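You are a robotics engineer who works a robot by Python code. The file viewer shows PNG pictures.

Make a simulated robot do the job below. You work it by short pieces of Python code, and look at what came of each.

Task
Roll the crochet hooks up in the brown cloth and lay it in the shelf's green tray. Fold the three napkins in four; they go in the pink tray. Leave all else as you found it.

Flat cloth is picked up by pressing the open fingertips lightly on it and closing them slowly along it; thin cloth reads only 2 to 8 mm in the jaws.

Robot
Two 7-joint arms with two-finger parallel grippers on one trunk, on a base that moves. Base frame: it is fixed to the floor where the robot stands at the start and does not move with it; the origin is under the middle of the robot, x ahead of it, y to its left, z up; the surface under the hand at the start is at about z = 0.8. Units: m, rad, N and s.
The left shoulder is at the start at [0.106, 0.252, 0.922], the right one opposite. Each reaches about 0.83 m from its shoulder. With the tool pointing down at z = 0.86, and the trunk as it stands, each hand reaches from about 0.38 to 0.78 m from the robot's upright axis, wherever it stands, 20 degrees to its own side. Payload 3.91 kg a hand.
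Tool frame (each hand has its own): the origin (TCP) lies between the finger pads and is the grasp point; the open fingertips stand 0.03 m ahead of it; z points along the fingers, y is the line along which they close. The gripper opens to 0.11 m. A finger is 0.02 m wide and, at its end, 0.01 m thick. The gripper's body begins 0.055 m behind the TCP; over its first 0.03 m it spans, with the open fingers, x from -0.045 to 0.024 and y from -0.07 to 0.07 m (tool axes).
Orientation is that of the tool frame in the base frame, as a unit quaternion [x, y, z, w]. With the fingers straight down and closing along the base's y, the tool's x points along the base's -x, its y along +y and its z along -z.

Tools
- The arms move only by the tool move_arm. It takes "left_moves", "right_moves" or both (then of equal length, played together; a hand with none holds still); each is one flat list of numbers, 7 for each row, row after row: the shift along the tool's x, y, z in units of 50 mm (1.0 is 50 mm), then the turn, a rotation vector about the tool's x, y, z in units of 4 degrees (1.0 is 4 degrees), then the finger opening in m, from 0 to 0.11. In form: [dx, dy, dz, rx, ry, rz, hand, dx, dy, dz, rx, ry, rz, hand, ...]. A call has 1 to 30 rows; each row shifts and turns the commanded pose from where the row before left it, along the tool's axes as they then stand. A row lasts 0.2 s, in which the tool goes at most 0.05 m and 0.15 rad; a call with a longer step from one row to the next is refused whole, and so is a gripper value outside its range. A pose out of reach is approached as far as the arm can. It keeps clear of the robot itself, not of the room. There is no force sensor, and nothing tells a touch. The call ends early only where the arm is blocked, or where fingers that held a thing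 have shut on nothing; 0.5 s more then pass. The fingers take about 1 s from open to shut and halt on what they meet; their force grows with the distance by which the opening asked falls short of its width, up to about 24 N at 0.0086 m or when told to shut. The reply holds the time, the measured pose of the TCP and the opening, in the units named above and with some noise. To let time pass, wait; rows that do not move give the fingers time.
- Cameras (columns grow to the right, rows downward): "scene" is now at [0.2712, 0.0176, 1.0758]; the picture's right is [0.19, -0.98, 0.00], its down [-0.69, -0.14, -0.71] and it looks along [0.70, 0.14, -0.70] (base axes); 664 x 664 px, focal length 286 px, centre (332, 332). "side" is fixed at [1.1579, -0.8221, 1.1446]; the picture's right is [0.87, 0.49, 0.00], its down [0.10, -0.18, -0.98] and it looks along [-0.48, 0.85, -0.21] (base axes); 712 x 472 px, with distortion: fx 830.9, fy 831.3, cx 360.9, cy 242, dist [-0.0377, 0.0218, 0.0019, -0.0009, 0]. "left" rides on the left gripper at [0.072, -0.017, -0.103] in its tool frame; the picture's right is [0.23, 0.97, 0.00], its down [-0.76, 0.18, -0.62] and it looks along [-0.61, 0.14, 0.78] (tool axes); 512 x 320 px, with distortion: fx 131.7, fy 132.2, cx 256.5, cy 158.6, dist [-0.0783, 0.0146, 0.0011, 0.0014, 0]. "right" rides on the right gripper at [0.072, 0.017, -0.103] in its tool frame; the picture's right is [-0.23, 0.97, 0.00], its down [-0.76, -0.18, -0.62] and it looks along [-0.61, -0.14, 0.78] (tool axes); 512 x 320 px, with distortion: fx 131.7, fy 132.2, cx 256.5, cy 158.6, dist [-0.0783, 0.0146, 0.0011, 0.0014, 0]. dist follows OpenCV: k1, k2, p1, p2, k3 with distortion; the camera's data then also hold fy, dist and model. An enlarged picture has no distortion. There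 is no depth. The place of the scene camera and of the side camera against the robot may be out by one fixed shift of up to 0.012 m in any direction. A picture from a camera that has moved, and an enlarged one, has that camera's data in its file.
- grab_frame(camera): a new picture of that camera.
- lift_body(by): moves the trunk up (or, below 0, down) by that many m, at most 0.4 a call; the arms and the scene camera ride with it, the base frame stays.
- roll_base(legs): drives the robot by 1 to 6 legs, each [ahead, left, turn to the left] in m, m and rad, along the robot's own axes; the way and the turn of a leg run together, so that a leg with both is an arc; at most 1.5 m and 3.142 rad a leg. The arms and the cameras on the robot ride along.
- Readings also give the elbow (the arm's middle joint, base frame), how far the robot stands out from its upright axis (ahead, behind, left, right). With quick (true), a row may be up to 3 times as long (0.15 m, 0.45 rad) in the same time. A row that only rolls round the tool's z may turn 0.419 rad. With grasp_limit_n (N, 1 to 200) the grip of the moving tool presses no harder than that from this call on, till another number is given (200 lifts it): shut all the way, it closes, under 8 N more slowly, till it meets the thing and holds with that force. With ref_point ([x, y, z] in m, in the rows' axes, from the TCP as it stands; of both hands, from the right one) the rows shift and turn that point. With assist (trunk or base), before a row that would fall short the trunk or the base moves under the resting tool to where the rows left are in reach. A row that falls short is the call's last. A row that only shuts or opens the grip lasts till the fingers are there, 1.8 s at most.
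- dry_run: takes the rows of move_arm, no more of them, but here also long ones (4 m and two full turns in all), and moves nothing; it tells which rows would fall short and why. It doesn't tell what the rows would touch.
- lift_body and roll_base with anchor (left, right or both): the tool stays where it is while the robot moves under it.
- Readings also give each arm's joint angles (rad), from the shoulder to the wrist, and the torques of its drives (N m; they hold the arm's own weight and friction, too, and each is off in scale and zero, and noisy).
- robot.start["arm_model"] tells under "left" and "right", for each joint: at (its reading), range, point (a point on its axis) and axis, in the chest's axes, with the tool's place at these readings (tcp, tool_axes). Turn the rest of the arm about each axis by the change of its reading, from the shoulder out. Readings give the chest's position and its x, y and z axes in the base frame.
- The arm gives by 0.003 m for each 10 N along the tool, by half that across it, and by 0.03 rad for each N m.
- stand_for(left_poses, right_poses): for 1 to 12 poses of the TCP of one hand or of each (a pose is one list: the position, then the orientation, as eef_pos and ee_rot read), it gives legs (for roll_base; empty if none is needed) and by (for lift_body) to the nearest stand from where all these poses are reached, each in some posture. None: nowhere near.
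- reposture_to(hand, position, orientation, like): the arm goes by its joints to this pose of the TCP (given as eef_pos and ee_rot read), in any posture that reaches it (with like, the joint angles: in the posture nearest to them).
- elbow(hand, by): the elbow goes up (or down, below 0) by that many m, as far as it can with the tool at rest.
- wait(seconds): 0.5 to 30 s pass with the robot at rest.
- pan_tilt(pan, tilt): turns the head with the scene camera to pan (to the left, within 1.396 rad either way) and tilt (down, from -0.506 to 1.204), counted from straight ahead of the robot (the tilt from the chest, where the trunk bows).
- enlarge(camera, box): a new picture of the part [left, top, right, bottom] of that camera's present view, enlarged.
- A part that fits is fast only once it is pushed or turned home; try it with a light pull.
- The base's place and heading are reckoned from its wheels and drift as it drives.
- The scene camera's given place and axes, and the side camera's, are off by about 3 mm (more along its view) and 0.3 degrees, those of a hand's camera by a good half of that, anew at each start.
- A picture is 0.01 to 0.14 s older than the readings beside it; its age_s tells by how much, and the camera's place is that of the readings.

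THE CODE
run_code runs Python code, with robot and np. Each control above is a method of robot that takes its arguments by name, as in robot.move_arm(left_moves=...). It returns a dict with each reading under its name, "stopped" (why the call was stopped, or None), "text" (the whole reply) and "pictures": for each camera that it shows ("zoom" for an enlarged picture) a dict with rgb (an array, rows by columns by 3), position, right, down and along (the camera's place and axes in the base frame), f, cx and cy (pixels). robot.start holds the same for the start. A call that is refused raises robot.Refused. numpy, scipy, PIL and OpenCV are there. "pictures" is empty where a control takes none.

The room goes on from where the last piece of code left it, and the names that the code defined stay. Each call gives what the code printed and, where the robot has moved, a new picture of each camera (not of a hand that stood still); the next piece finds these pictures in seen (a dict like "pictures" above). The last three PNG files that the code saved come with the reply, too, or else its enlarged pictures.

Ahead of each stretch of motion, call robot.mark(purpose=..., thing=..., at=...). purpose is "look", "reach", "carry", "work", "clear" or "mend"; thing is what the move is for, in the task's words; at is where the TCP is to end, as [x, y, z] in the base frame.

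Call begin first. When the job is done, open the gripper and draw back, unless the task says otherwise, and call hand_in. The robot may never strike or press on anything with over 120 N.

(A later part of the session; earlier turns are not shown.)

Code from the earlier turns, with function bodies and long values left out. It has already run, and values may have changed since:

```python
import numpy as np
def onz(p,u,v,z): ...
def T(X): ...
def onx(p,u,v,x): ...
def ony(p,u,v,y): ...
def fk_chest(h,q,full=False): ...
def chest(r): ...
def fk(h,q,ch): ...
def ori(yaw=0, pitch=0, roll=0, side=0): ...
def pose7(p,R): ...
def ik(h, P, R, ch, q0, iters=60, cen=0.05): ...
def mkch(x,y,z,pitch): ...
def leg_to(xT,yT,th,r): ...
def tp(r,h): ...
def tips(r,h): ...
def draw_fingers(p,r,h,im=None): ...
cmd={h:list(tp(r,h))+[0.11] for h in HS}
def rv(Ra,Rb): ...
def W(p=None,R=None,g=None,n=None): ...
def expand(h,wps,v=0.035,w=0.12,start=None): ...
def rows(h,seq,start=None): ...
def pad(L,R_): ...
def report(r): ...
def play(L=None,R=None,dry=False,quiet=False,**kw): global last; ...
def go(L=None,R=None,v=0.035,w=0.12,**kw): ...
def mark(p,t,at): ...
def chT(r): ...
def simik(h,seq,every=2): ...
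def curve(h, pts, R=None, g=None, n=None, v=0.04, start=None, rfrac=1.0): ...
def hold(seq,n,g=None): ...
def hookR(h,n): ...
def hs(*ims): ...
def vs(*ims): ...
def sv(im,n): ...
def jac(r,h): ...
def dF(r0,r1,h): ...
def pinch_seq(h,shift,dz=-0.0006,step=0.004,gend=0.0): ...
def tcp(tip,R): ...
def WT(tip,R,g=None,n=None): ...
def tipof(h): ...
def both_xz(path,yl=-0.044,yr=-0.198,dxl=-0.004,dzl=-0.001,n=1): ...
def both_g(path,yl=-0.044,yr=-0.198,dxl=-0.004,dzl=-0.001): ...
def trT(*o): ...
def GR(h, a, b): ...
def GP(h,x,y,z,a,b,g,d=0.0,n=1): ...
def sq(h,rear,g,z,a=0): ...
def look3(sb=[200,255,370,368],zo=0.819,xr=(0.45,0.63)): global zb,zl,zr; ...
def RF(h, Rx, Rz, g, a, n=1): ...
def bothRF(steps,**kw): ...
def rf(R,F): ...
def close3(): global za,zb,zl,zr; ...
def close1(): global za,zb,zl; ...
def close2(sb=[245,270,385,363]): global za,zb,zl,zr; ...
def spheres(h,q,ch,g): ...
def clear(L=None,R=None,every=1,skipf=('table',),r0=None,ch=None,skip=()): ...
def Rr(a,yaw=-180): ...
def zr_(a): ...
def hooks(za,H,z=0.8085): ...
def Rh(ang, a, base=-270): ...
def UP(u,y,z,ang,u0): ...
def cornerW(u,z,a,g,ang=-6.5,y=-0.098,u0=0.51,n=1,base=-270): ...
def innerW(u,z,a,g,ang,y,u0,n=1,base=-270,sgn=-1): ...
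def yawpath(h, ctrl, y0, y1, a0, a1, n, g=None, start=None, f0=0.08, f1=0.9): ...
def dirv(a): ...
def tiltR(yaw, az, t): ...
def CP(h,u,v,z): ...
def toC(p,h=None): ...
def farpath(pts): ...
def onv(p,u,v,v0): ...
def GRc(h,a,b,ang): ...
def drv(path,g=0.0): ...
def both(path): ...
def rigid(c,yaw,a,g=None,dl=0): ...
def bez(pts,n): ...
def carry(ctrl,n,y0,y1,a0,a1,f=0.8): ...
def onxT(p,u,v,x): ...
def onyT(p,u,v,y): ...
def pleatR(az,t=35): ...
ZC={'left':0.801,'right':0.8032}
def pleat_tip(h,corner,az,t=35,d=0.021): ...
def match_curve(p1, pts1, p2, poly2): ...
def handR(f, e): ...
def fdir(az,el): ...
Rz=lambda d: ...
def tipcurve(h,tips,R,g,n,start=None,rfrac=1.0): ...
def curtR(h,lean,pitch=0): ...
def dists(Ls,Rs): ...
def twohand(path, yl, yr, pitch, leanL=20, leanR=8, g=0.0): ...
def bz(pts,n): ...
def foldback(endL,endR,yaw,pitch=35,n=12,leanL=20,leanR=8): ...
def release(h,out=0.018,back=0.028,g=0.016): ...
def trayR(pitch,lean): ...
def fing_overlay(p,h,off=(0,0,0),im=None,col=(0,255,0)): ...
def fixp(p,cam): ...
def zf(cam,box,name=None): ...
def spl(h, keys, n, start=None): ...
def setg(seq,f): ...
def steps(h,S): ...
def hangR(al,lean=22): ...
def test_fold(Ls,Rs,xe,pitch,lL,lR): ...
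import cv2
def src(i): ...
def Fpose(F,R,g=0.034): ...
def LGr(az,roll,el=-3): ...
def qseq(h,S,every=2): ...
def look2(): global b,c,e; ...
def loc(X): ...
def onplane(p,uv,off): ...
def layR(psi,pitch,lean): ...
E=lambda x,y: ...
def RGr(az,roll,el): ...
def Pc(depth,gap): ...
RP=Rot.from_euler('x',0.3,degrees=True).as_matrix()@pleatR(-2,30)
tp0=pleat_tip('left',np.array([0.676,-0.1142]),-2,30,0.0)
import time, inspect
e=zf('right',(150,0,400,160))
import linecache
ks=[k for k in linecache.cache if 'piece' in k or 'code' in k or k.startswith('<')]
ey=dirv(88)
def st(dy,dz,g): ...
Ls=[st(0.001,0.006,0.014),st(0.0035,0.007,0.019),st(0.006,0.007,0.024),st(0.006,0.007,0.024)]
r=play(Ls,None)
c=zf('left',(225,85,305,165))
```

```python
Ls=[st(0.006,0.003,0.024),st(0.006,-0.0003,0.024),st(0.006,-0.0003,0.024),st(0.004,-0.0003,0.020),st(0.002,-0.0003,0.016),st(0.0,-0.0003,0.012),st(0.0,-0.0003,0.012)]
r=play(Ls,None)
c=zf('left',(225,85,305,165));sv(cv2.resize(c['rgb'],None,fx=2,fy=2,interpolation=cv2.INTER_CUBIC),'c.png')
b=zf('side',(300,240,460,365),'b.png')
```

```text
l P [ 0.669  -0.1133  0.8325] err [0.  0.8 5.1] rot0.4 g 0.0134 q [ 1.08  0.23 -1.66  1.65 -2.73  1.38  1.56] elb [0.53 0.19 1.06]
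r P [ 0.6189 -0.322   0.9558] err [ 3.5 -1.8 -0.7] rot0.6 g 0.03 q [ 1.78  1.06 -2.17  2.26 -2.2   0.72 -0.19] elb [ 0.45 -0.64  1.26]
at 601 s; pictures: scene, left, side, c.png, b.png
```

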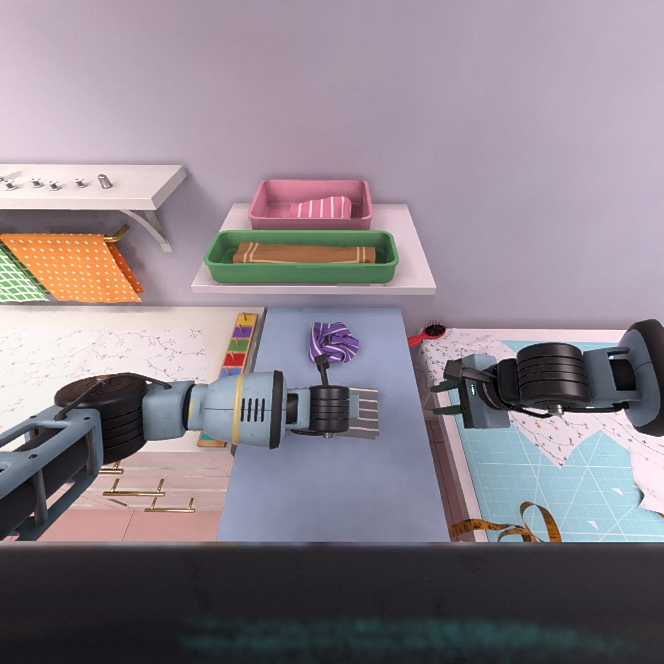

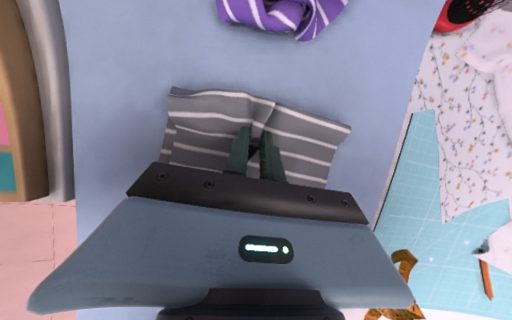

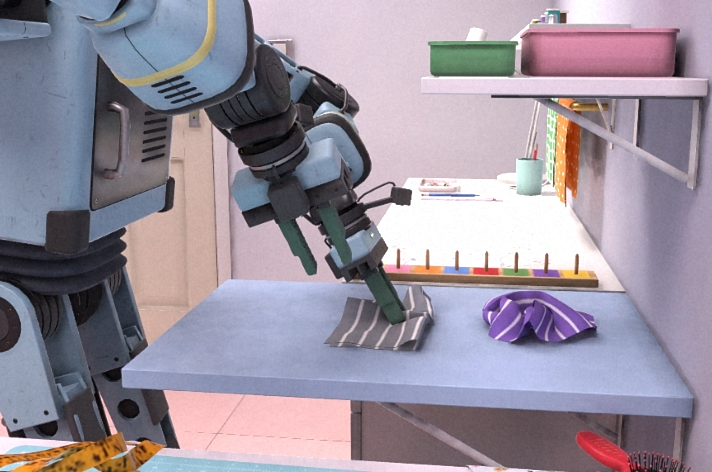

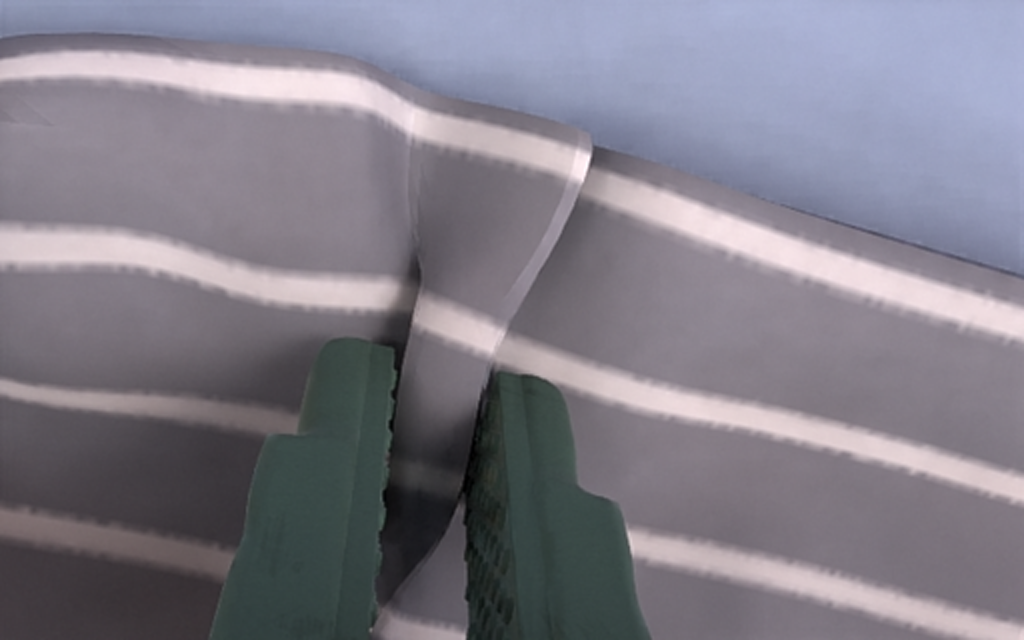

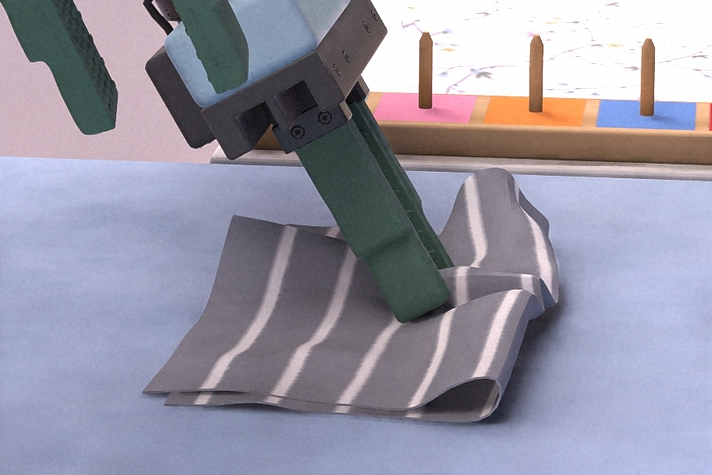

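```python
Ls=[st(-0.001,0.0003,0.0),st(-0.001,0.0008,0.0),st(-0.001,0.002,0.0),st(-0.001,0.0035,0.0),st(-0.001,0.0035,0.0)]
r=play(Ls,None)
c=zf('left',(225,85,305,165));sv(cv2.resize(c['rgb'],None,fx=2,fy=2,interpolation=cv2.INTER_CUBIC),'c.png')
b=zf('side',(300,240,460,365),'b.png')
```

```text
l P [ 0.6687 -0.1148  0.833 ] err [-0.2  0.2  1.8] rot0.4 g 0.0028 q [ 1.08  0.23 -1.66  1.65 -2.73  1.38  1.56] elb [0.53 0.19 1.06]
r P [ 0.6192 -0.3222  0.9562] err [ 3.9 -1.9 -0.3] rot0.6 g 0.03 q [ 1.78  1.06 -2.17  2.26 -2.2   0.72 -0.19] elb [ 0.45 -0.64  1.26]
at 602 s; pictures: scene, left, side, c.png, b.png
```

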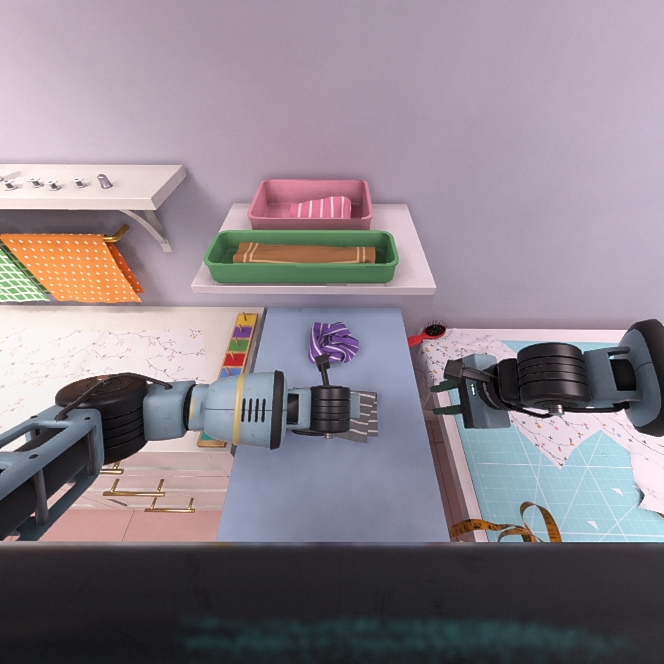

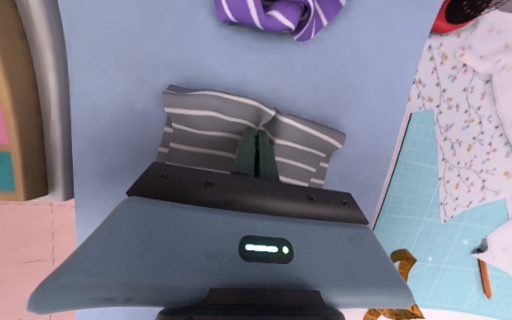

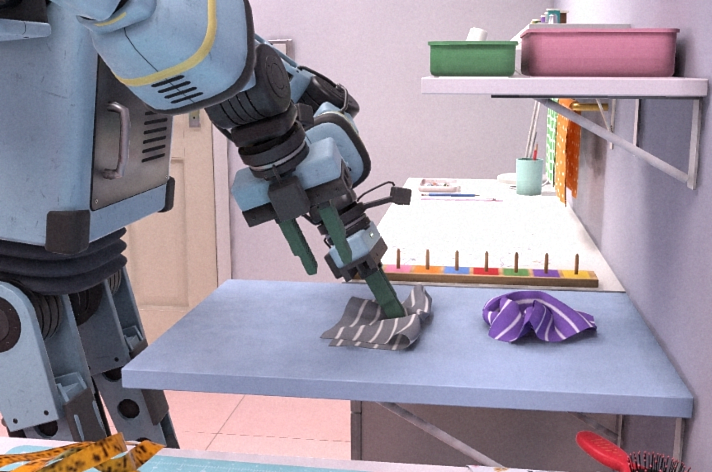

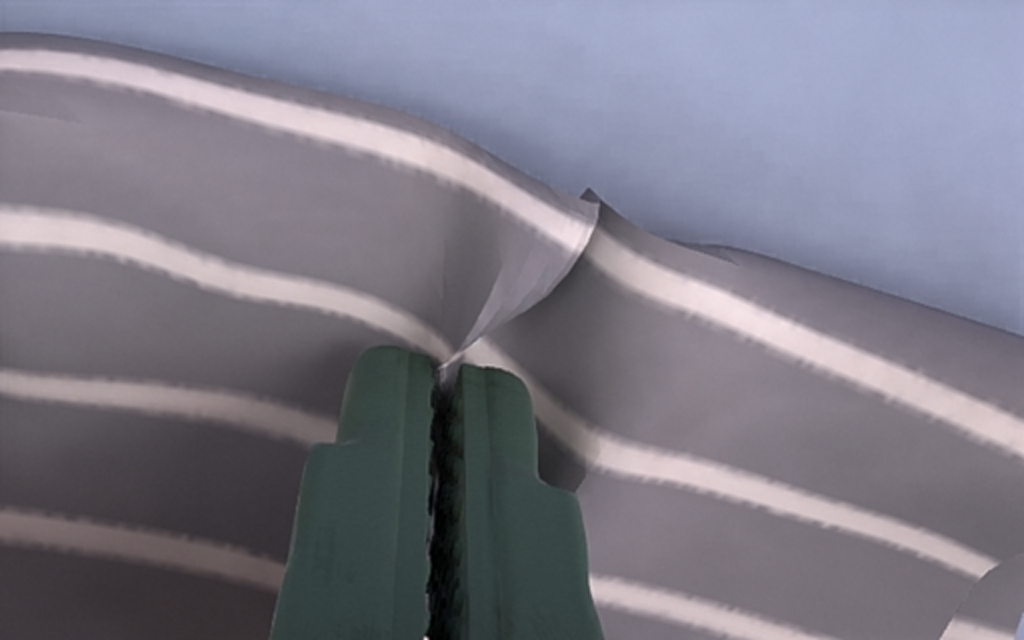

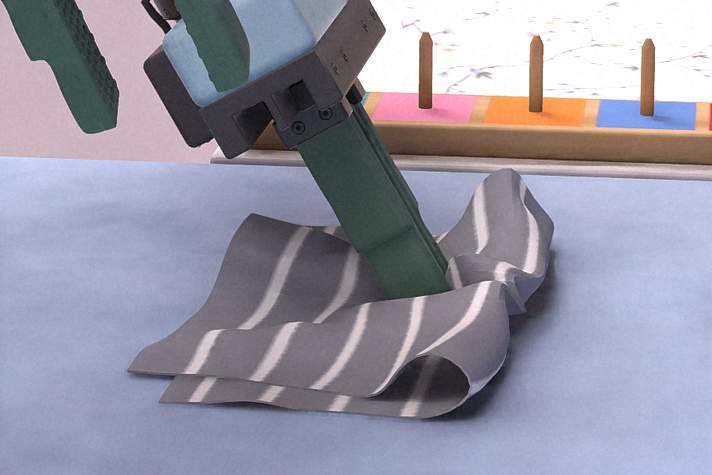

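```python
look2()
d=zf('scene',(310,370,400,460));sv(hs(d['rgb'],c['rgb']),'c.png');sv(cv2.resize(e['rgb'],None,fx=2,fy=2,interpolation=cv2.INTER_CUBIC),'b.png')
```

```text
at 602 s; pictures: a.png, c.png, b.png
```

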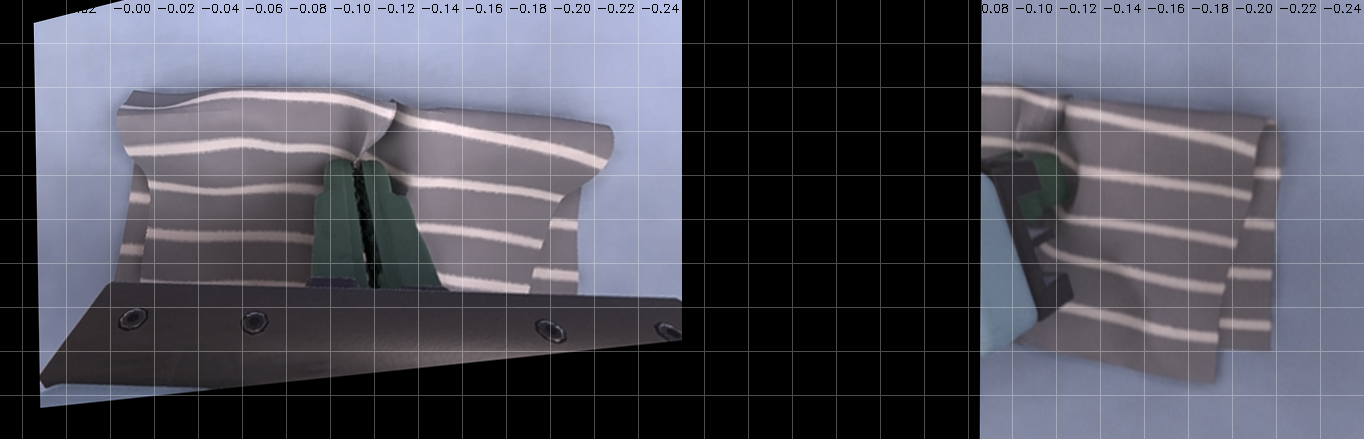

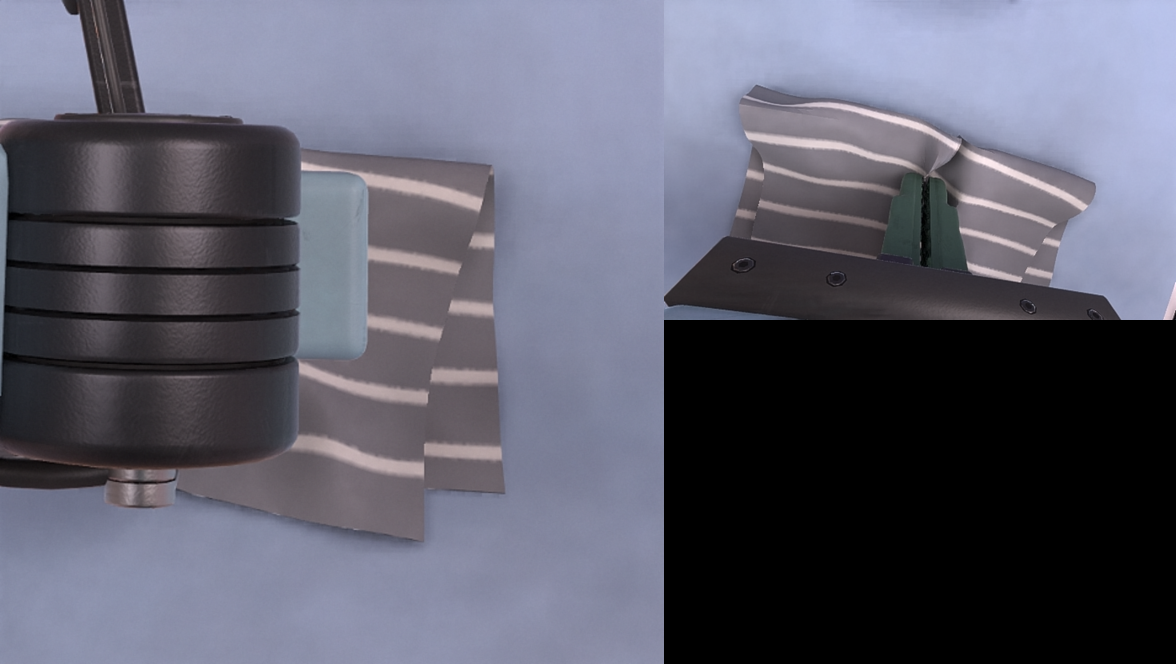

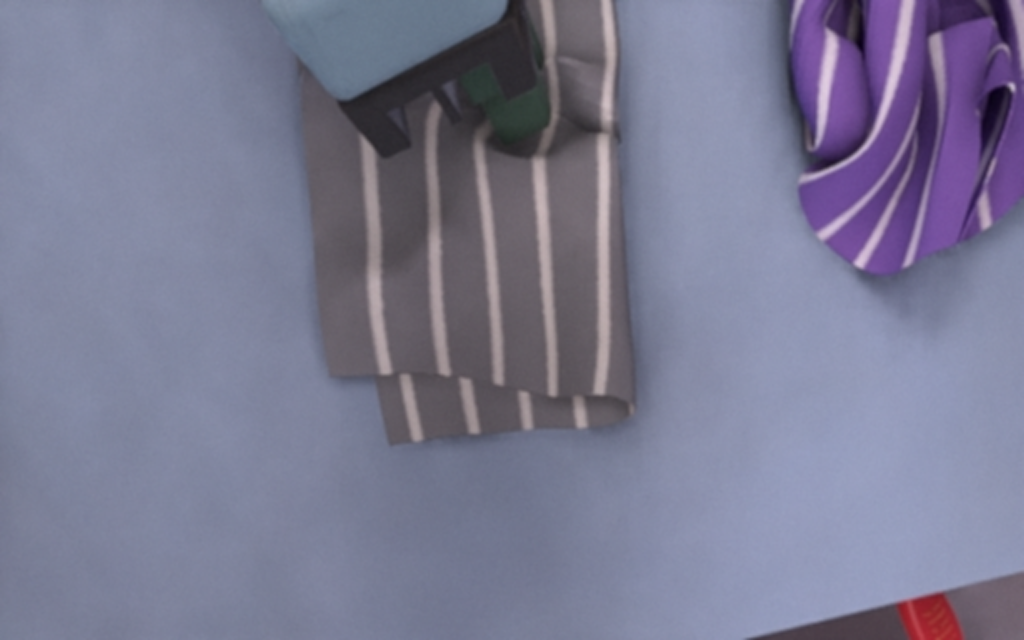

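```python
t0=tipof('left')
Ls=tipcurve('left',[t0+[0,0,0.03],t0+[-0.006,0,0.06]],RP,0.0,7)
mark('carry','grey napkin',Ls[-1][0])
r=play(Ls,None)
b=zf('side',(290,220,470,365),'b.png');c=zf('left',(150,40,370,200));e=zf('right',(170,0,330,130));sv(hs(c['rgb'],e['rgb']),'c.png')
```

```text
l P [ 0.6626 -0.1142  0.8932] err [-0.3  0.9  2. ] rot0.4 g 0.0028 q [ 1.15  0.25 -1.62  1.8  -2.65  1.51  1.57] elb [0.54 0.19 1.09]
r P [ 0.6192 -0.3223  0.956 ] err [ 3.8 -2.  -0.5] rot0.6 g 0.03 q [ 1.78  1.06 -2.17  2.26 -2.2   0.72 -0.19] elb [ 0.45 -0.64  1.26]
at 604 s; pictures: scene, left, side, b.png, c.png
```

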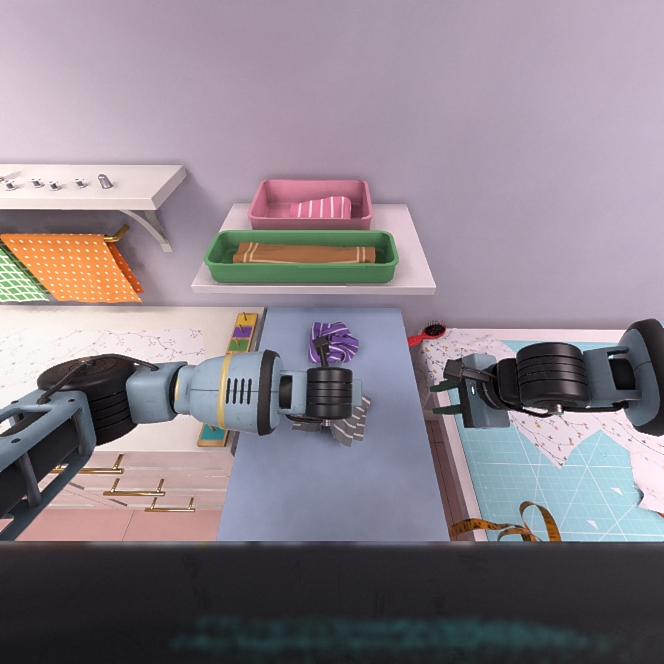

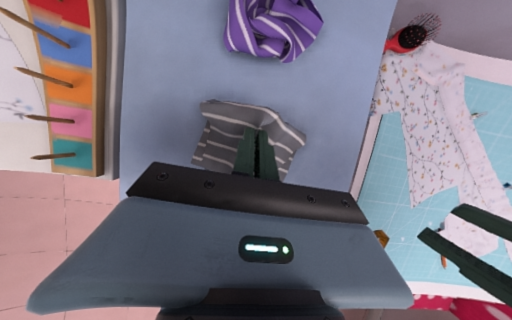

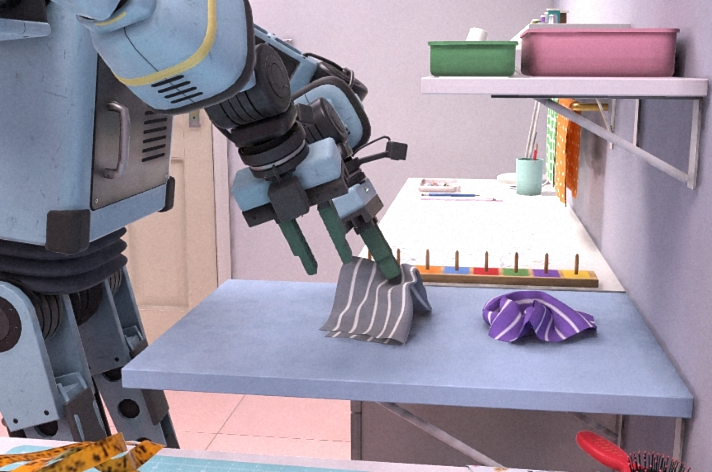

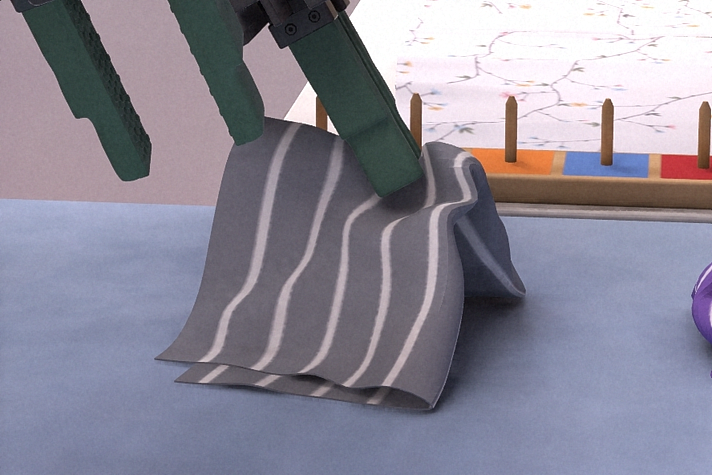

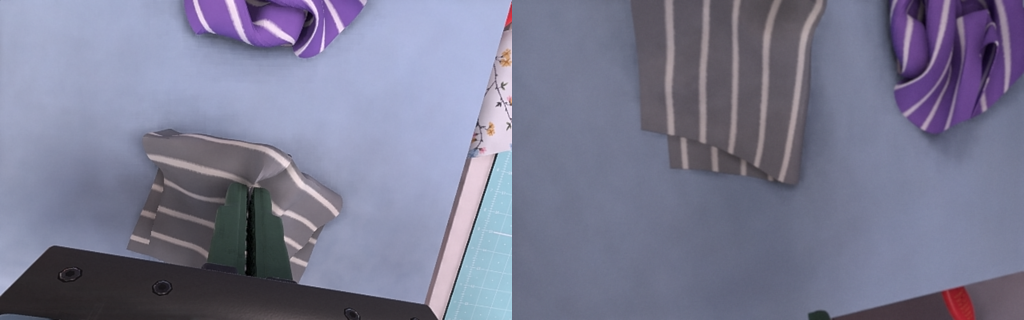

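```python
t0=tipof('left')
Ls=tipcurve('left',[t0+[-0.012,0,0.09],(0.615,-0.10,1.03),(0.61,-0.09,1.19)],trayR(37,0),0.0,22)
clear(Ls,None);steps('left',Ls)
mark('carry','grey napkin',Ls[-1][0])
r=play(Ls,None);time.sleep(1.5)
b=zf('side',(230,0,450,200),'b.png');c=zf('left',(150,40,370,200));a=zf('scene',(180,150,480,450),'a.png');sv(c['rgb'],'c.png')
```

```text
{('left', 'shelf'): (np.float64(0.037), 5, 'cam')} jointmargin {'left': np.float64(0.25)}
left max step 0.018 rot 0.007
l P [ 0.592  -0.0885  1.2161] err [0.  1.5 2.1] rot0.2 g 0.0028 q [ 2.06  0.29 -1.49  2.24 -1.78  1.73  1.92] elb [0.56 0.21 1.38]
r P [ 0.619  -0.3223  0.9559] err [ 3.6 -2.  -0.6] rot0.6 g 0.03 q [ 1.78  1.06 -2.17  2.26 -2.2   0.72 -0.19] elb [ 0.45 -0.64  1.26]
at 609 s; pictures: scene, left, side, b.png, a.png, c.png
```

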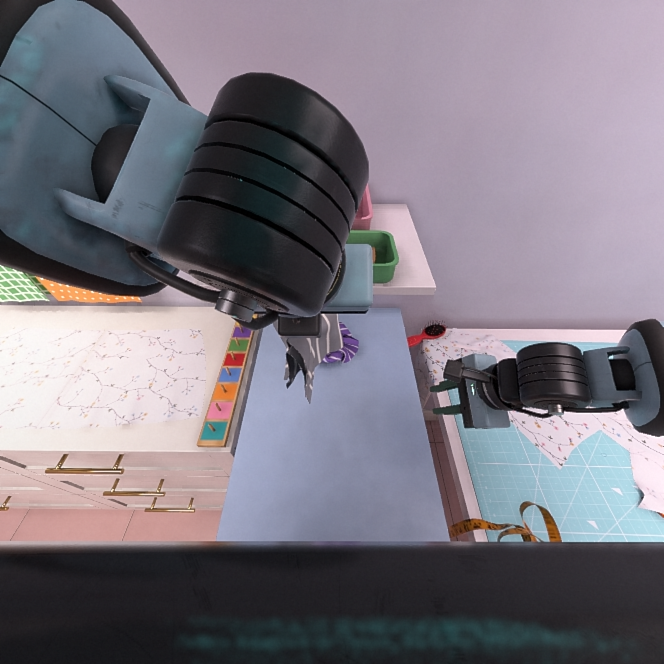

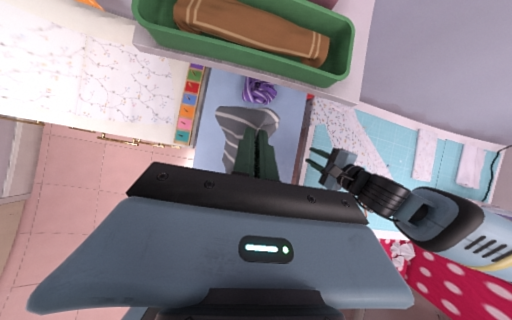

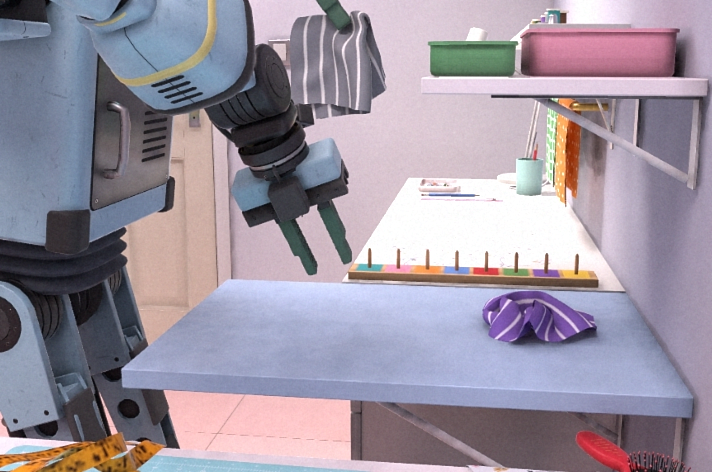

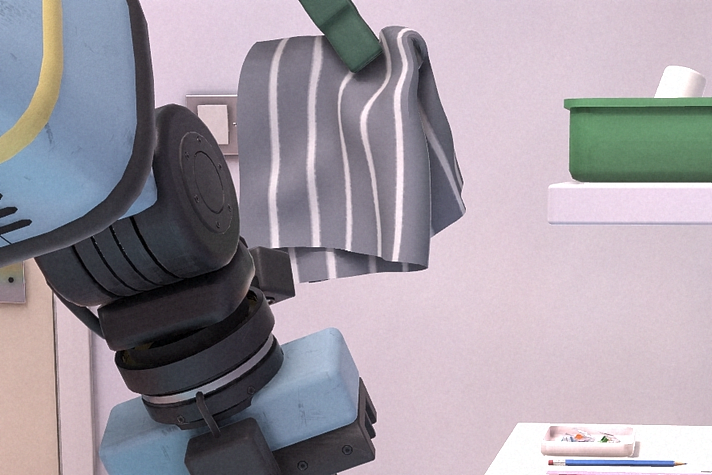

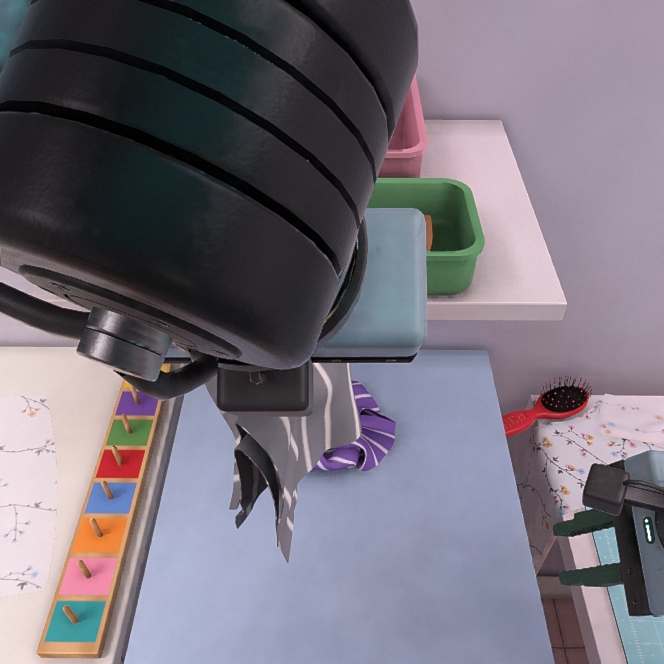

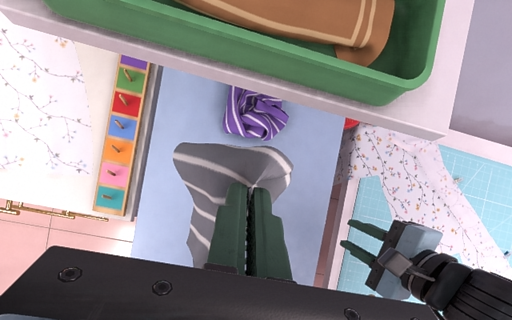

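```python
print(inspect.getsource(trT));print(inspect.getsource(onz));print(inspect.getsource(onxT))
print('L far',trT([(b,(465,212)),(c,(175,152))]) if True else '')
print('R far',trT([(b,(428,268)),(c,(292,170))]))
```

```text
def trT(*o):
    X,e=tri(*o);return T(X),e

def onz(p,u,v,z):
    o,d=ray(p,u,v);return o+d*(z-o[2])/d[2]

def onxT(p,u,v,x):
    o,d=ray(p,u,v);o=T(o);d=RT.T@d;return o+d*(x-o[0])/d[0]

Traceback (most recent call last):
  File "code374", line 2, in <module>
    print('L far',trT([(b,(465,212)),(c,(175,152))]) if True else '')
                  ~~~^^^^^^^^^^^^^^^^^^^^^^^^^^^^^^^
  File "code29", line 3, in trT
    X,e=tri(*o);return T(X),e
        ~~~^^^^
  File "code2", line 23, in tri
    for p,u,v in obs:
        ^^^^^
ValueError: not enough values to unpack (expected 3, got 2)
at 609 s; pictures: none, as the robot has not moved
```

```python
print('L far',trT((b,465,212),(c,175,152)))
print('R far',trT((b,428,268),(c,292,170)))
print('R far',trT((b,428,268),(a,358,440)))
print('R near outer',trT((b,245,248),(a,288,562)))
print('R near inner',trT((b,297,282),(a,281,545)))
print('ridge near',trT((b,254,43),(a,245,432)))
print(tipof('left'))
a2=zf('scene',(265,300,365,410),'a.png')
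```

```text
L far (array([ 0.6485, -0.0188,  1.1128]), [0.0027, 0.0027])
R far (array([ 0.652 , -0.1372,  1.0893]), [0.0084, 0.0084])
R far (array([ 0.636 , -0.1254,  1.0816]), [0.0079, 0.0079])
R near outer (array([ 0.5296, -0.0828,  1.0935]), [0.0025, 0.0025])
R near inner (array([ 0.5554, -0.0752,  1.0725]), [0.0055, 0.0055])
ridge near (array([ 0.5347, -0.0697,  1.2072]), [0.0018, 0.0018])
[ 0.61 -0.09  1.19]
at 609 s; pictures: a.png
```

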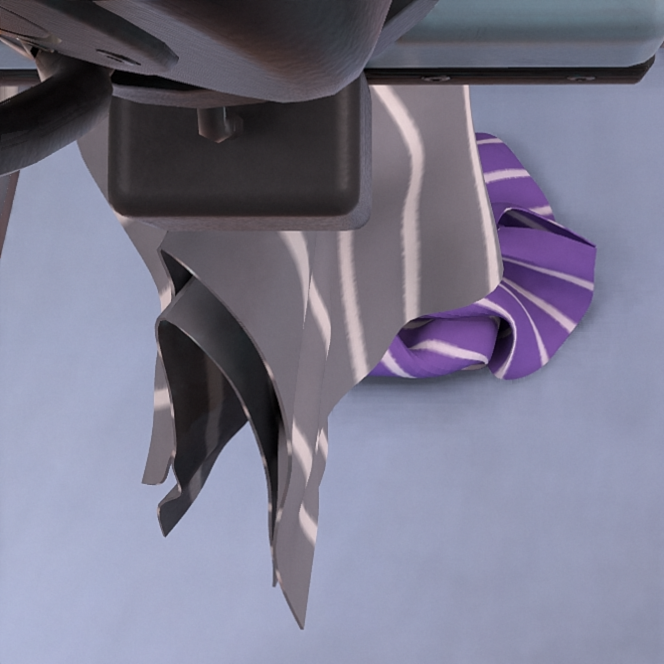

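```python
L6=tipcurve('left',[(0.605,-0.08,1.35),(0.72,0.0,1.36),(0.93,0.10,1.36),(0.937,0.088,1.285)],trayR(37,0),0.0,20)
print(np.round([p+0.03*R_[:,2] for p,R_,g in L6],3))
steps('left',L6);clear(L6,None,skip=('pink',));play(L6,None,dry=True)
```

```text
[[ 0.61  -0.089  1.206]
 [ 0.611 -0.086  1.224]
 [ 0.615 -0.082  1.244]
 [ 0.622 -0.076  1.265]
 [ 0.633 -0.067  1.285]
 [ 0.649 -0.056  1.303]
 [ 0.668 -0.044  1.317]
 [ 0.69  -0.03   1.328]
 [ 0.714 -0.016  1.335]
 [ 0.738 -0.002  1.341]
 [ 0.764  0.012  1.343]
 [ 0.789  0.026  1.344]
 [ 0.814  0.038  1.344]
 [ 0.838  0.05   1.341]
 [ 0.861  0.061  1.337]
 [ 0.883  0.071  1.332]
 [ 0.903  0.079  1.324]
 [ 0.92   0.086  1.313]
 [ 0.932  0.089  1.3  ]
 [ 0.937  0.088  1.285]]
left max step 0.029 rot 0.0
{} jointmargin {'left': np.float64(0.29)}
20 rows: every row is in reach
at 609 s; pictures: scene, side
```

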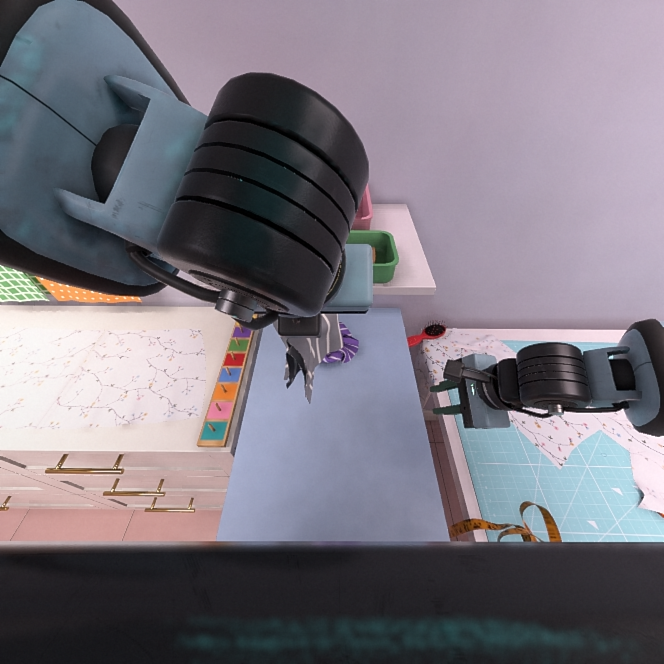

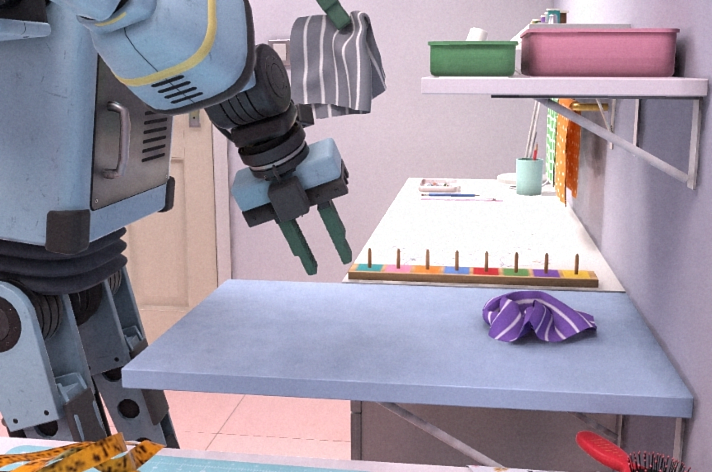

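```python
mark('carry','grey napkin',tcp(np.array([0.937,-0.105,1.172]),trayR(37,0)))
r=play(L6,None);time.sleep(1.0)
c=zf('left',(150,40,400,220),'c.png');a=zf('scene',(200,110,400,270),'a.png');b=zf('side',(480,0,712,110),'b.png')
```

```text
l P [0.9191 0.0904 1.31  ] err [0.1 2.4 1. ] rot0.3 g 0.0028 q [ 2.    0.41 -1.49  1.05 -1.81  1.38  0.65] elb [0.56 0.25 1.36]
r P [ 0.6193 -0.3221  0.9561] err [ 3.9 -1.8 -0.4] rot0.6 g 0.03 q [ 1.78  1.06 -2.17  2.26 -2.2   0.72 -0.19] elb [ 0.45 -0.64  1.26]
at 615 s; pictures: scene, left, side, c.png, a.png, b.png
```

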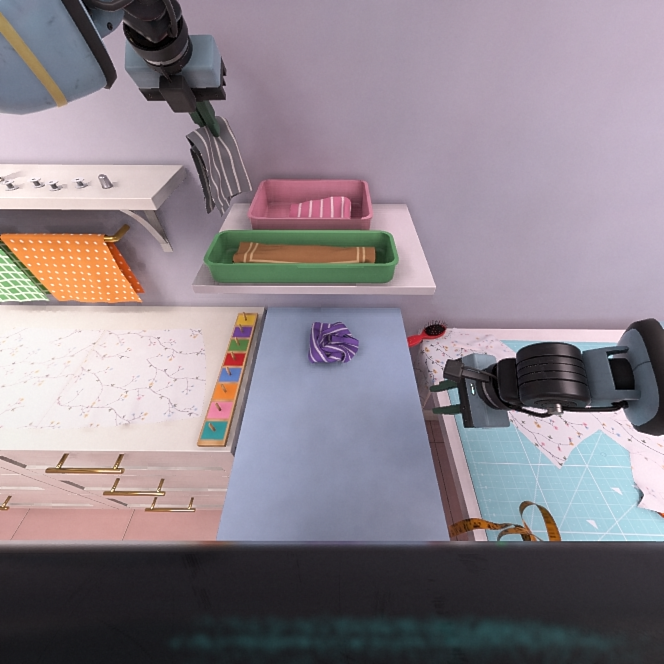

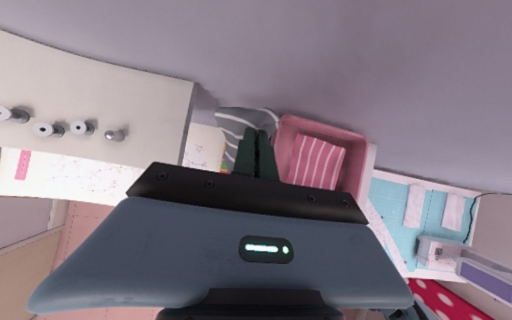

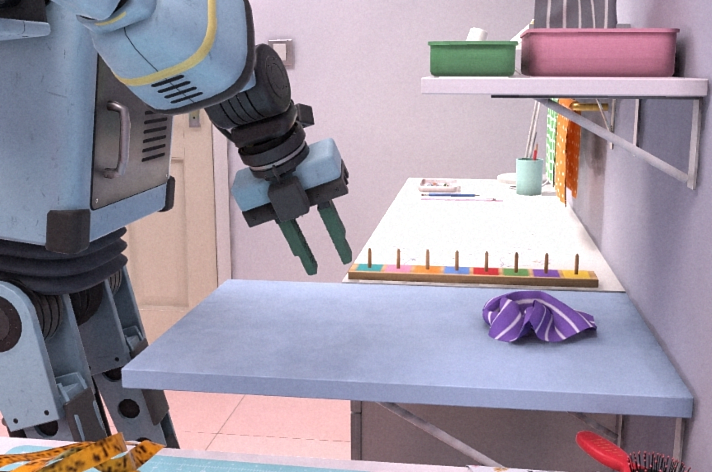

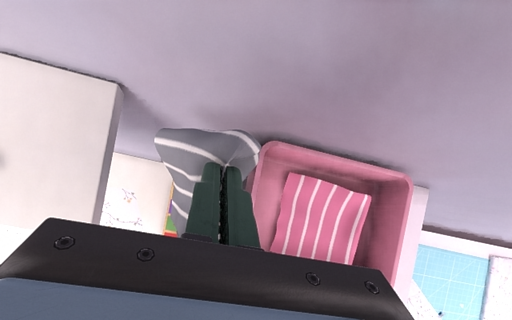

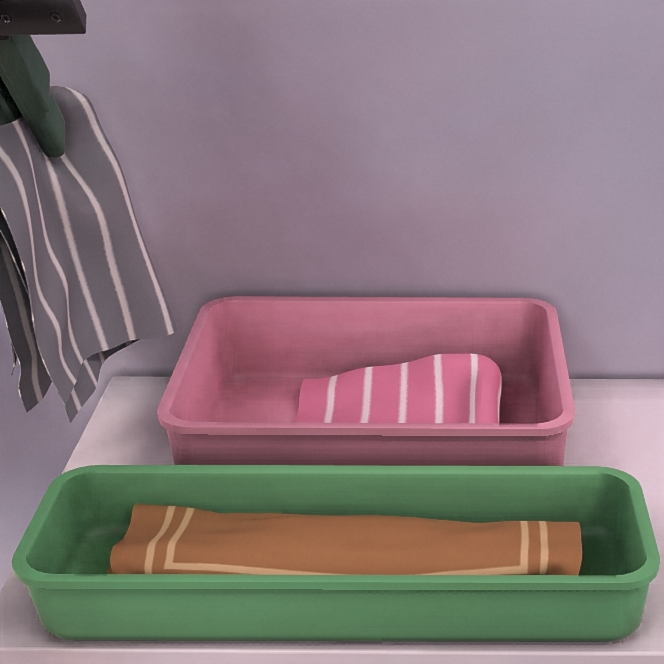

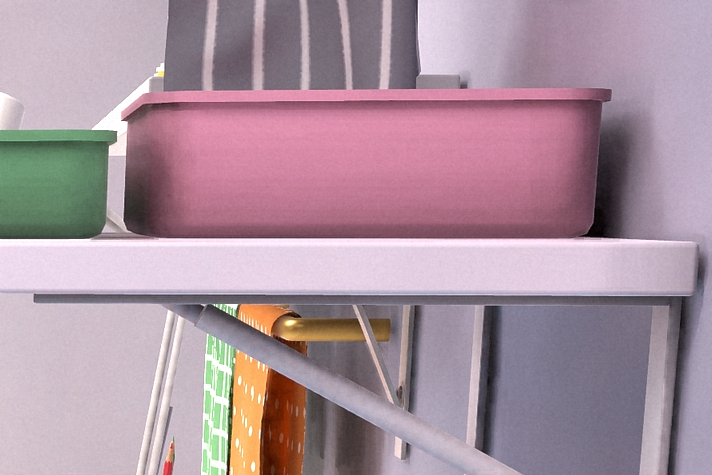

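```python
L7=tipcurve('left',[(0.937,0.07,1.262),(0.937,0.01,1.25),(0.937,-0.055,1.228)],trayR(37,4),0.0,12)
clear(L7,None,skip=('pink',))
r=play(L7,None)
c=zf('left',(130,40,380,220),'c.png');a=zf('scene',(220,110,400,270),'a.png')
```

```text
{} jointmargin {'left': np.float64(0.56)}
l P [ 0.9192 -0.0517  1.2528] err [0.3 1.7 0.9] rot0.4 g 0.0028 q [ 1.92  0.15 -1.51  0.98 -1.88  1.3   0.88] elb [0.58 0.16 1.34]
r P [ 0.6192 -0.3224  0.9559] err [ 3.8 -2.1 -0.6] rot0.6 g 0.03 q [ 1.77  1.06 -2.17  2.26 -2.2   0.72 -0.19] elb [ 0.45 -0.64  1.26]
at 618 s; pictures: scene, left, side, c.png, a.png
```

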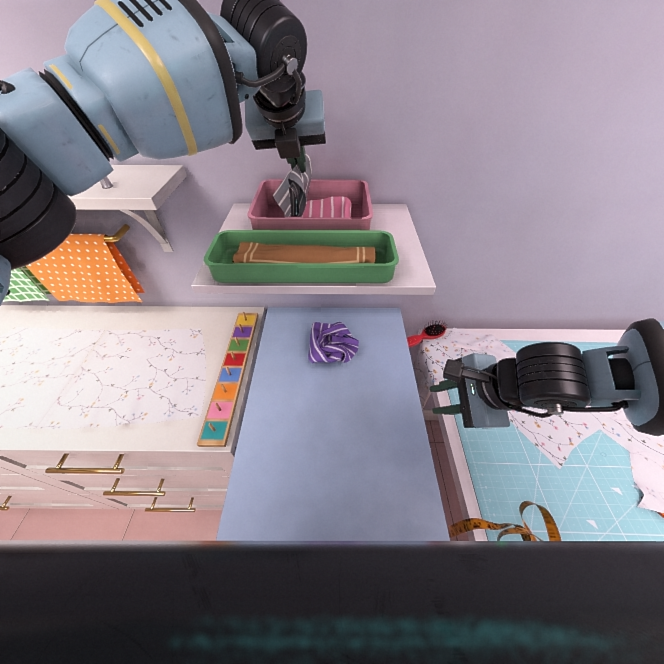

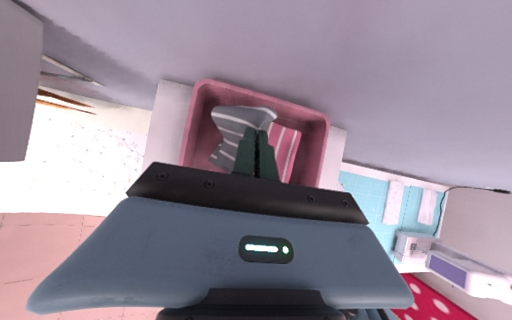

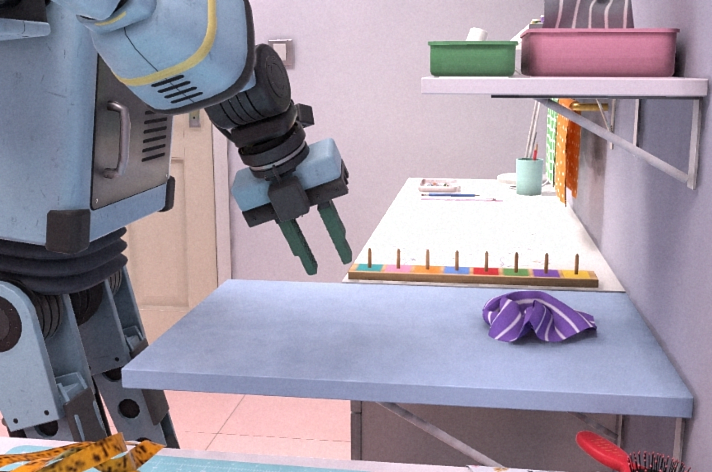

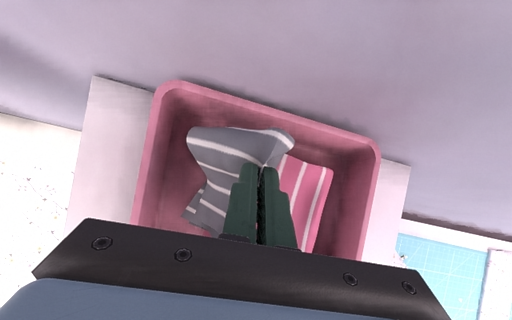

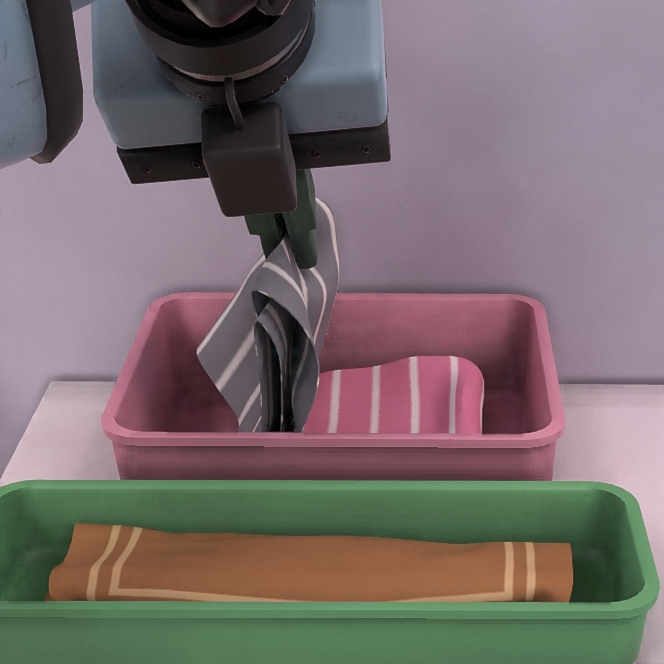

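```python
print('L near corner',T(onz(c,183,215,1.141)),'L far',trT((c,188,133),(a,198,352)))
c2=zf('left',(190,85,310,175));sv(cv2.resize(c2['rgb'],None,fx=2,fy=2,interpolation=cv2.INTER_CUBIC),'c.png');a2=zf('scene',(262,150,332,225),'a.png');b=zf('side',(510,0,680,80),'b.png')
```

```text
L near corner [0.8885 0.008  1.141 ] L far (array([0.9667, 0.0133, 1.1689]), [0.0002, 0.0002])
at 618 s; pictures: c.png, a.png, b.png
```

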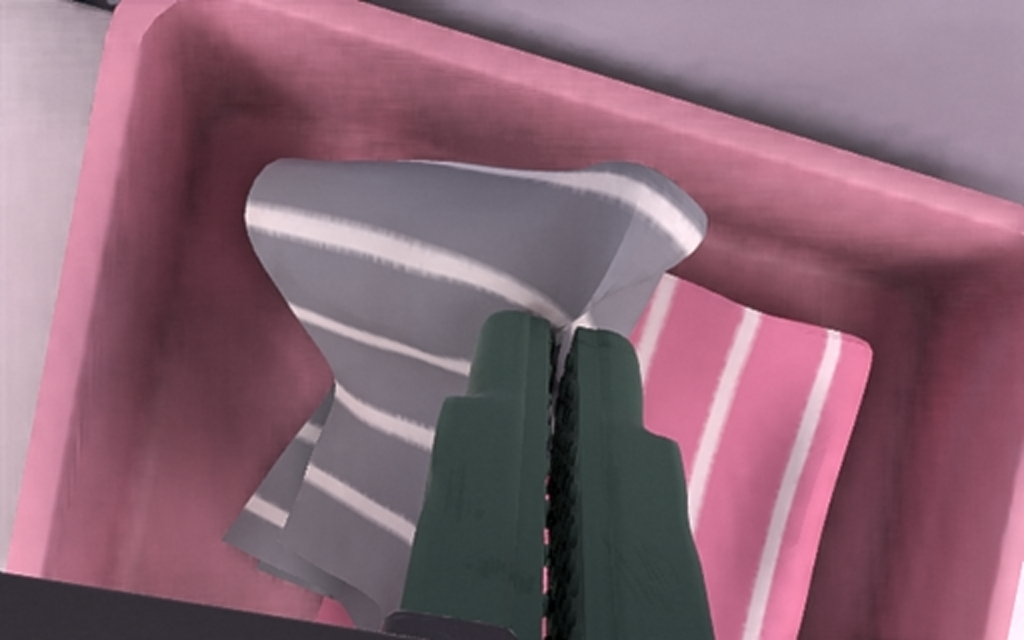

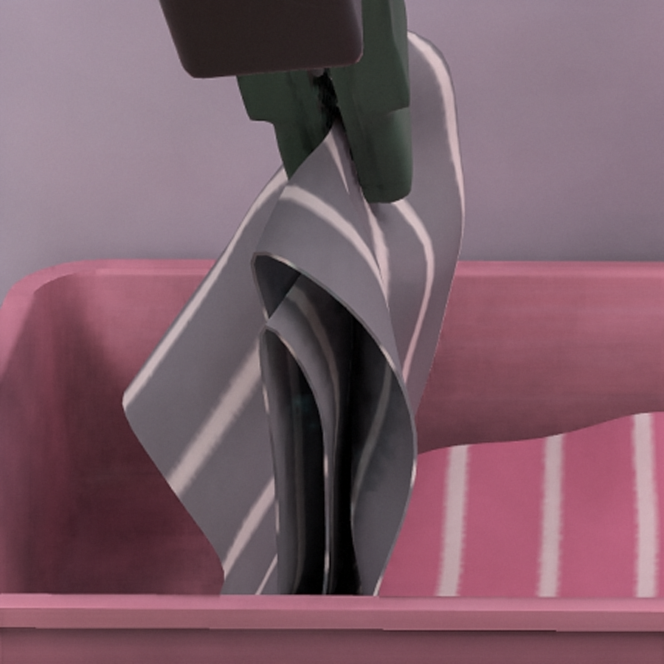

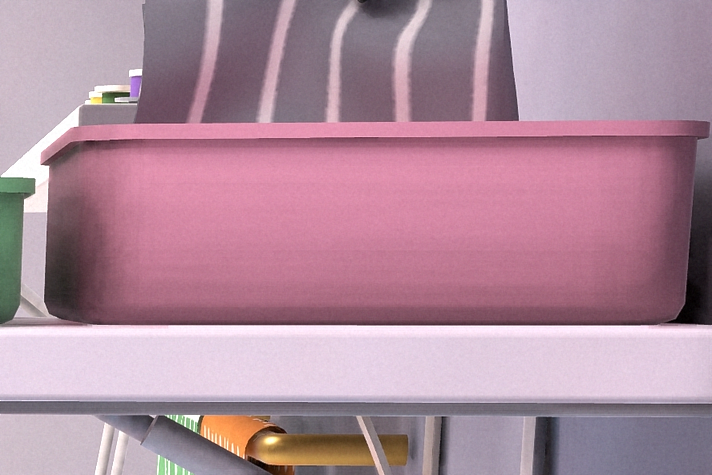

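```python
Rf=Rz(8)@trayR(37,0) if Rz(8).shape==(3,3) else None
L8=tipcurve('left',[(0.937,-0.085,1.218),(0.937,-0.104,1.20),(0.937,-0.112,1.176)],Rf,0.0,8)
print(np.round(Rf,2));clear(L8,None,skip=('pink',))
r=play(L8,None)
c=zf('left',(130,40,380,220),'c.png');a=zf('scene',(240,130,390,250),'a.png')
```

```text
[[ 0.79  0.14  0.6 ]
 [ 0.11 -0.99  0.08]
 [ 0.6   0.   -0.8 ]]
{('left', 'pn'): (np.float64(0.03), 7, 'box')} jointmargin {'left': np.float64(0.31)}
l P [ 0.9194 -0.1119  1.2009] err [0.3 2.6 0.9] rot0.3 g 0.0028 q [ 1.87 -0.08 -1.59  0.77 -1.97  1.32  1.04] elb [0.58 0.08 1.32]
r P [ 0.6191 -0.3221  0.956 ] err [ 3.8 -1.9 -0.5] rot0.6 g 0.03 q [ 1.78  1.06 -2.17  2.26 -2.2   0.72 -0.19] elb [ 0.45 -0.64  1.26]
at 620 s; pictures: scene, left, side, c.png, a.png
```

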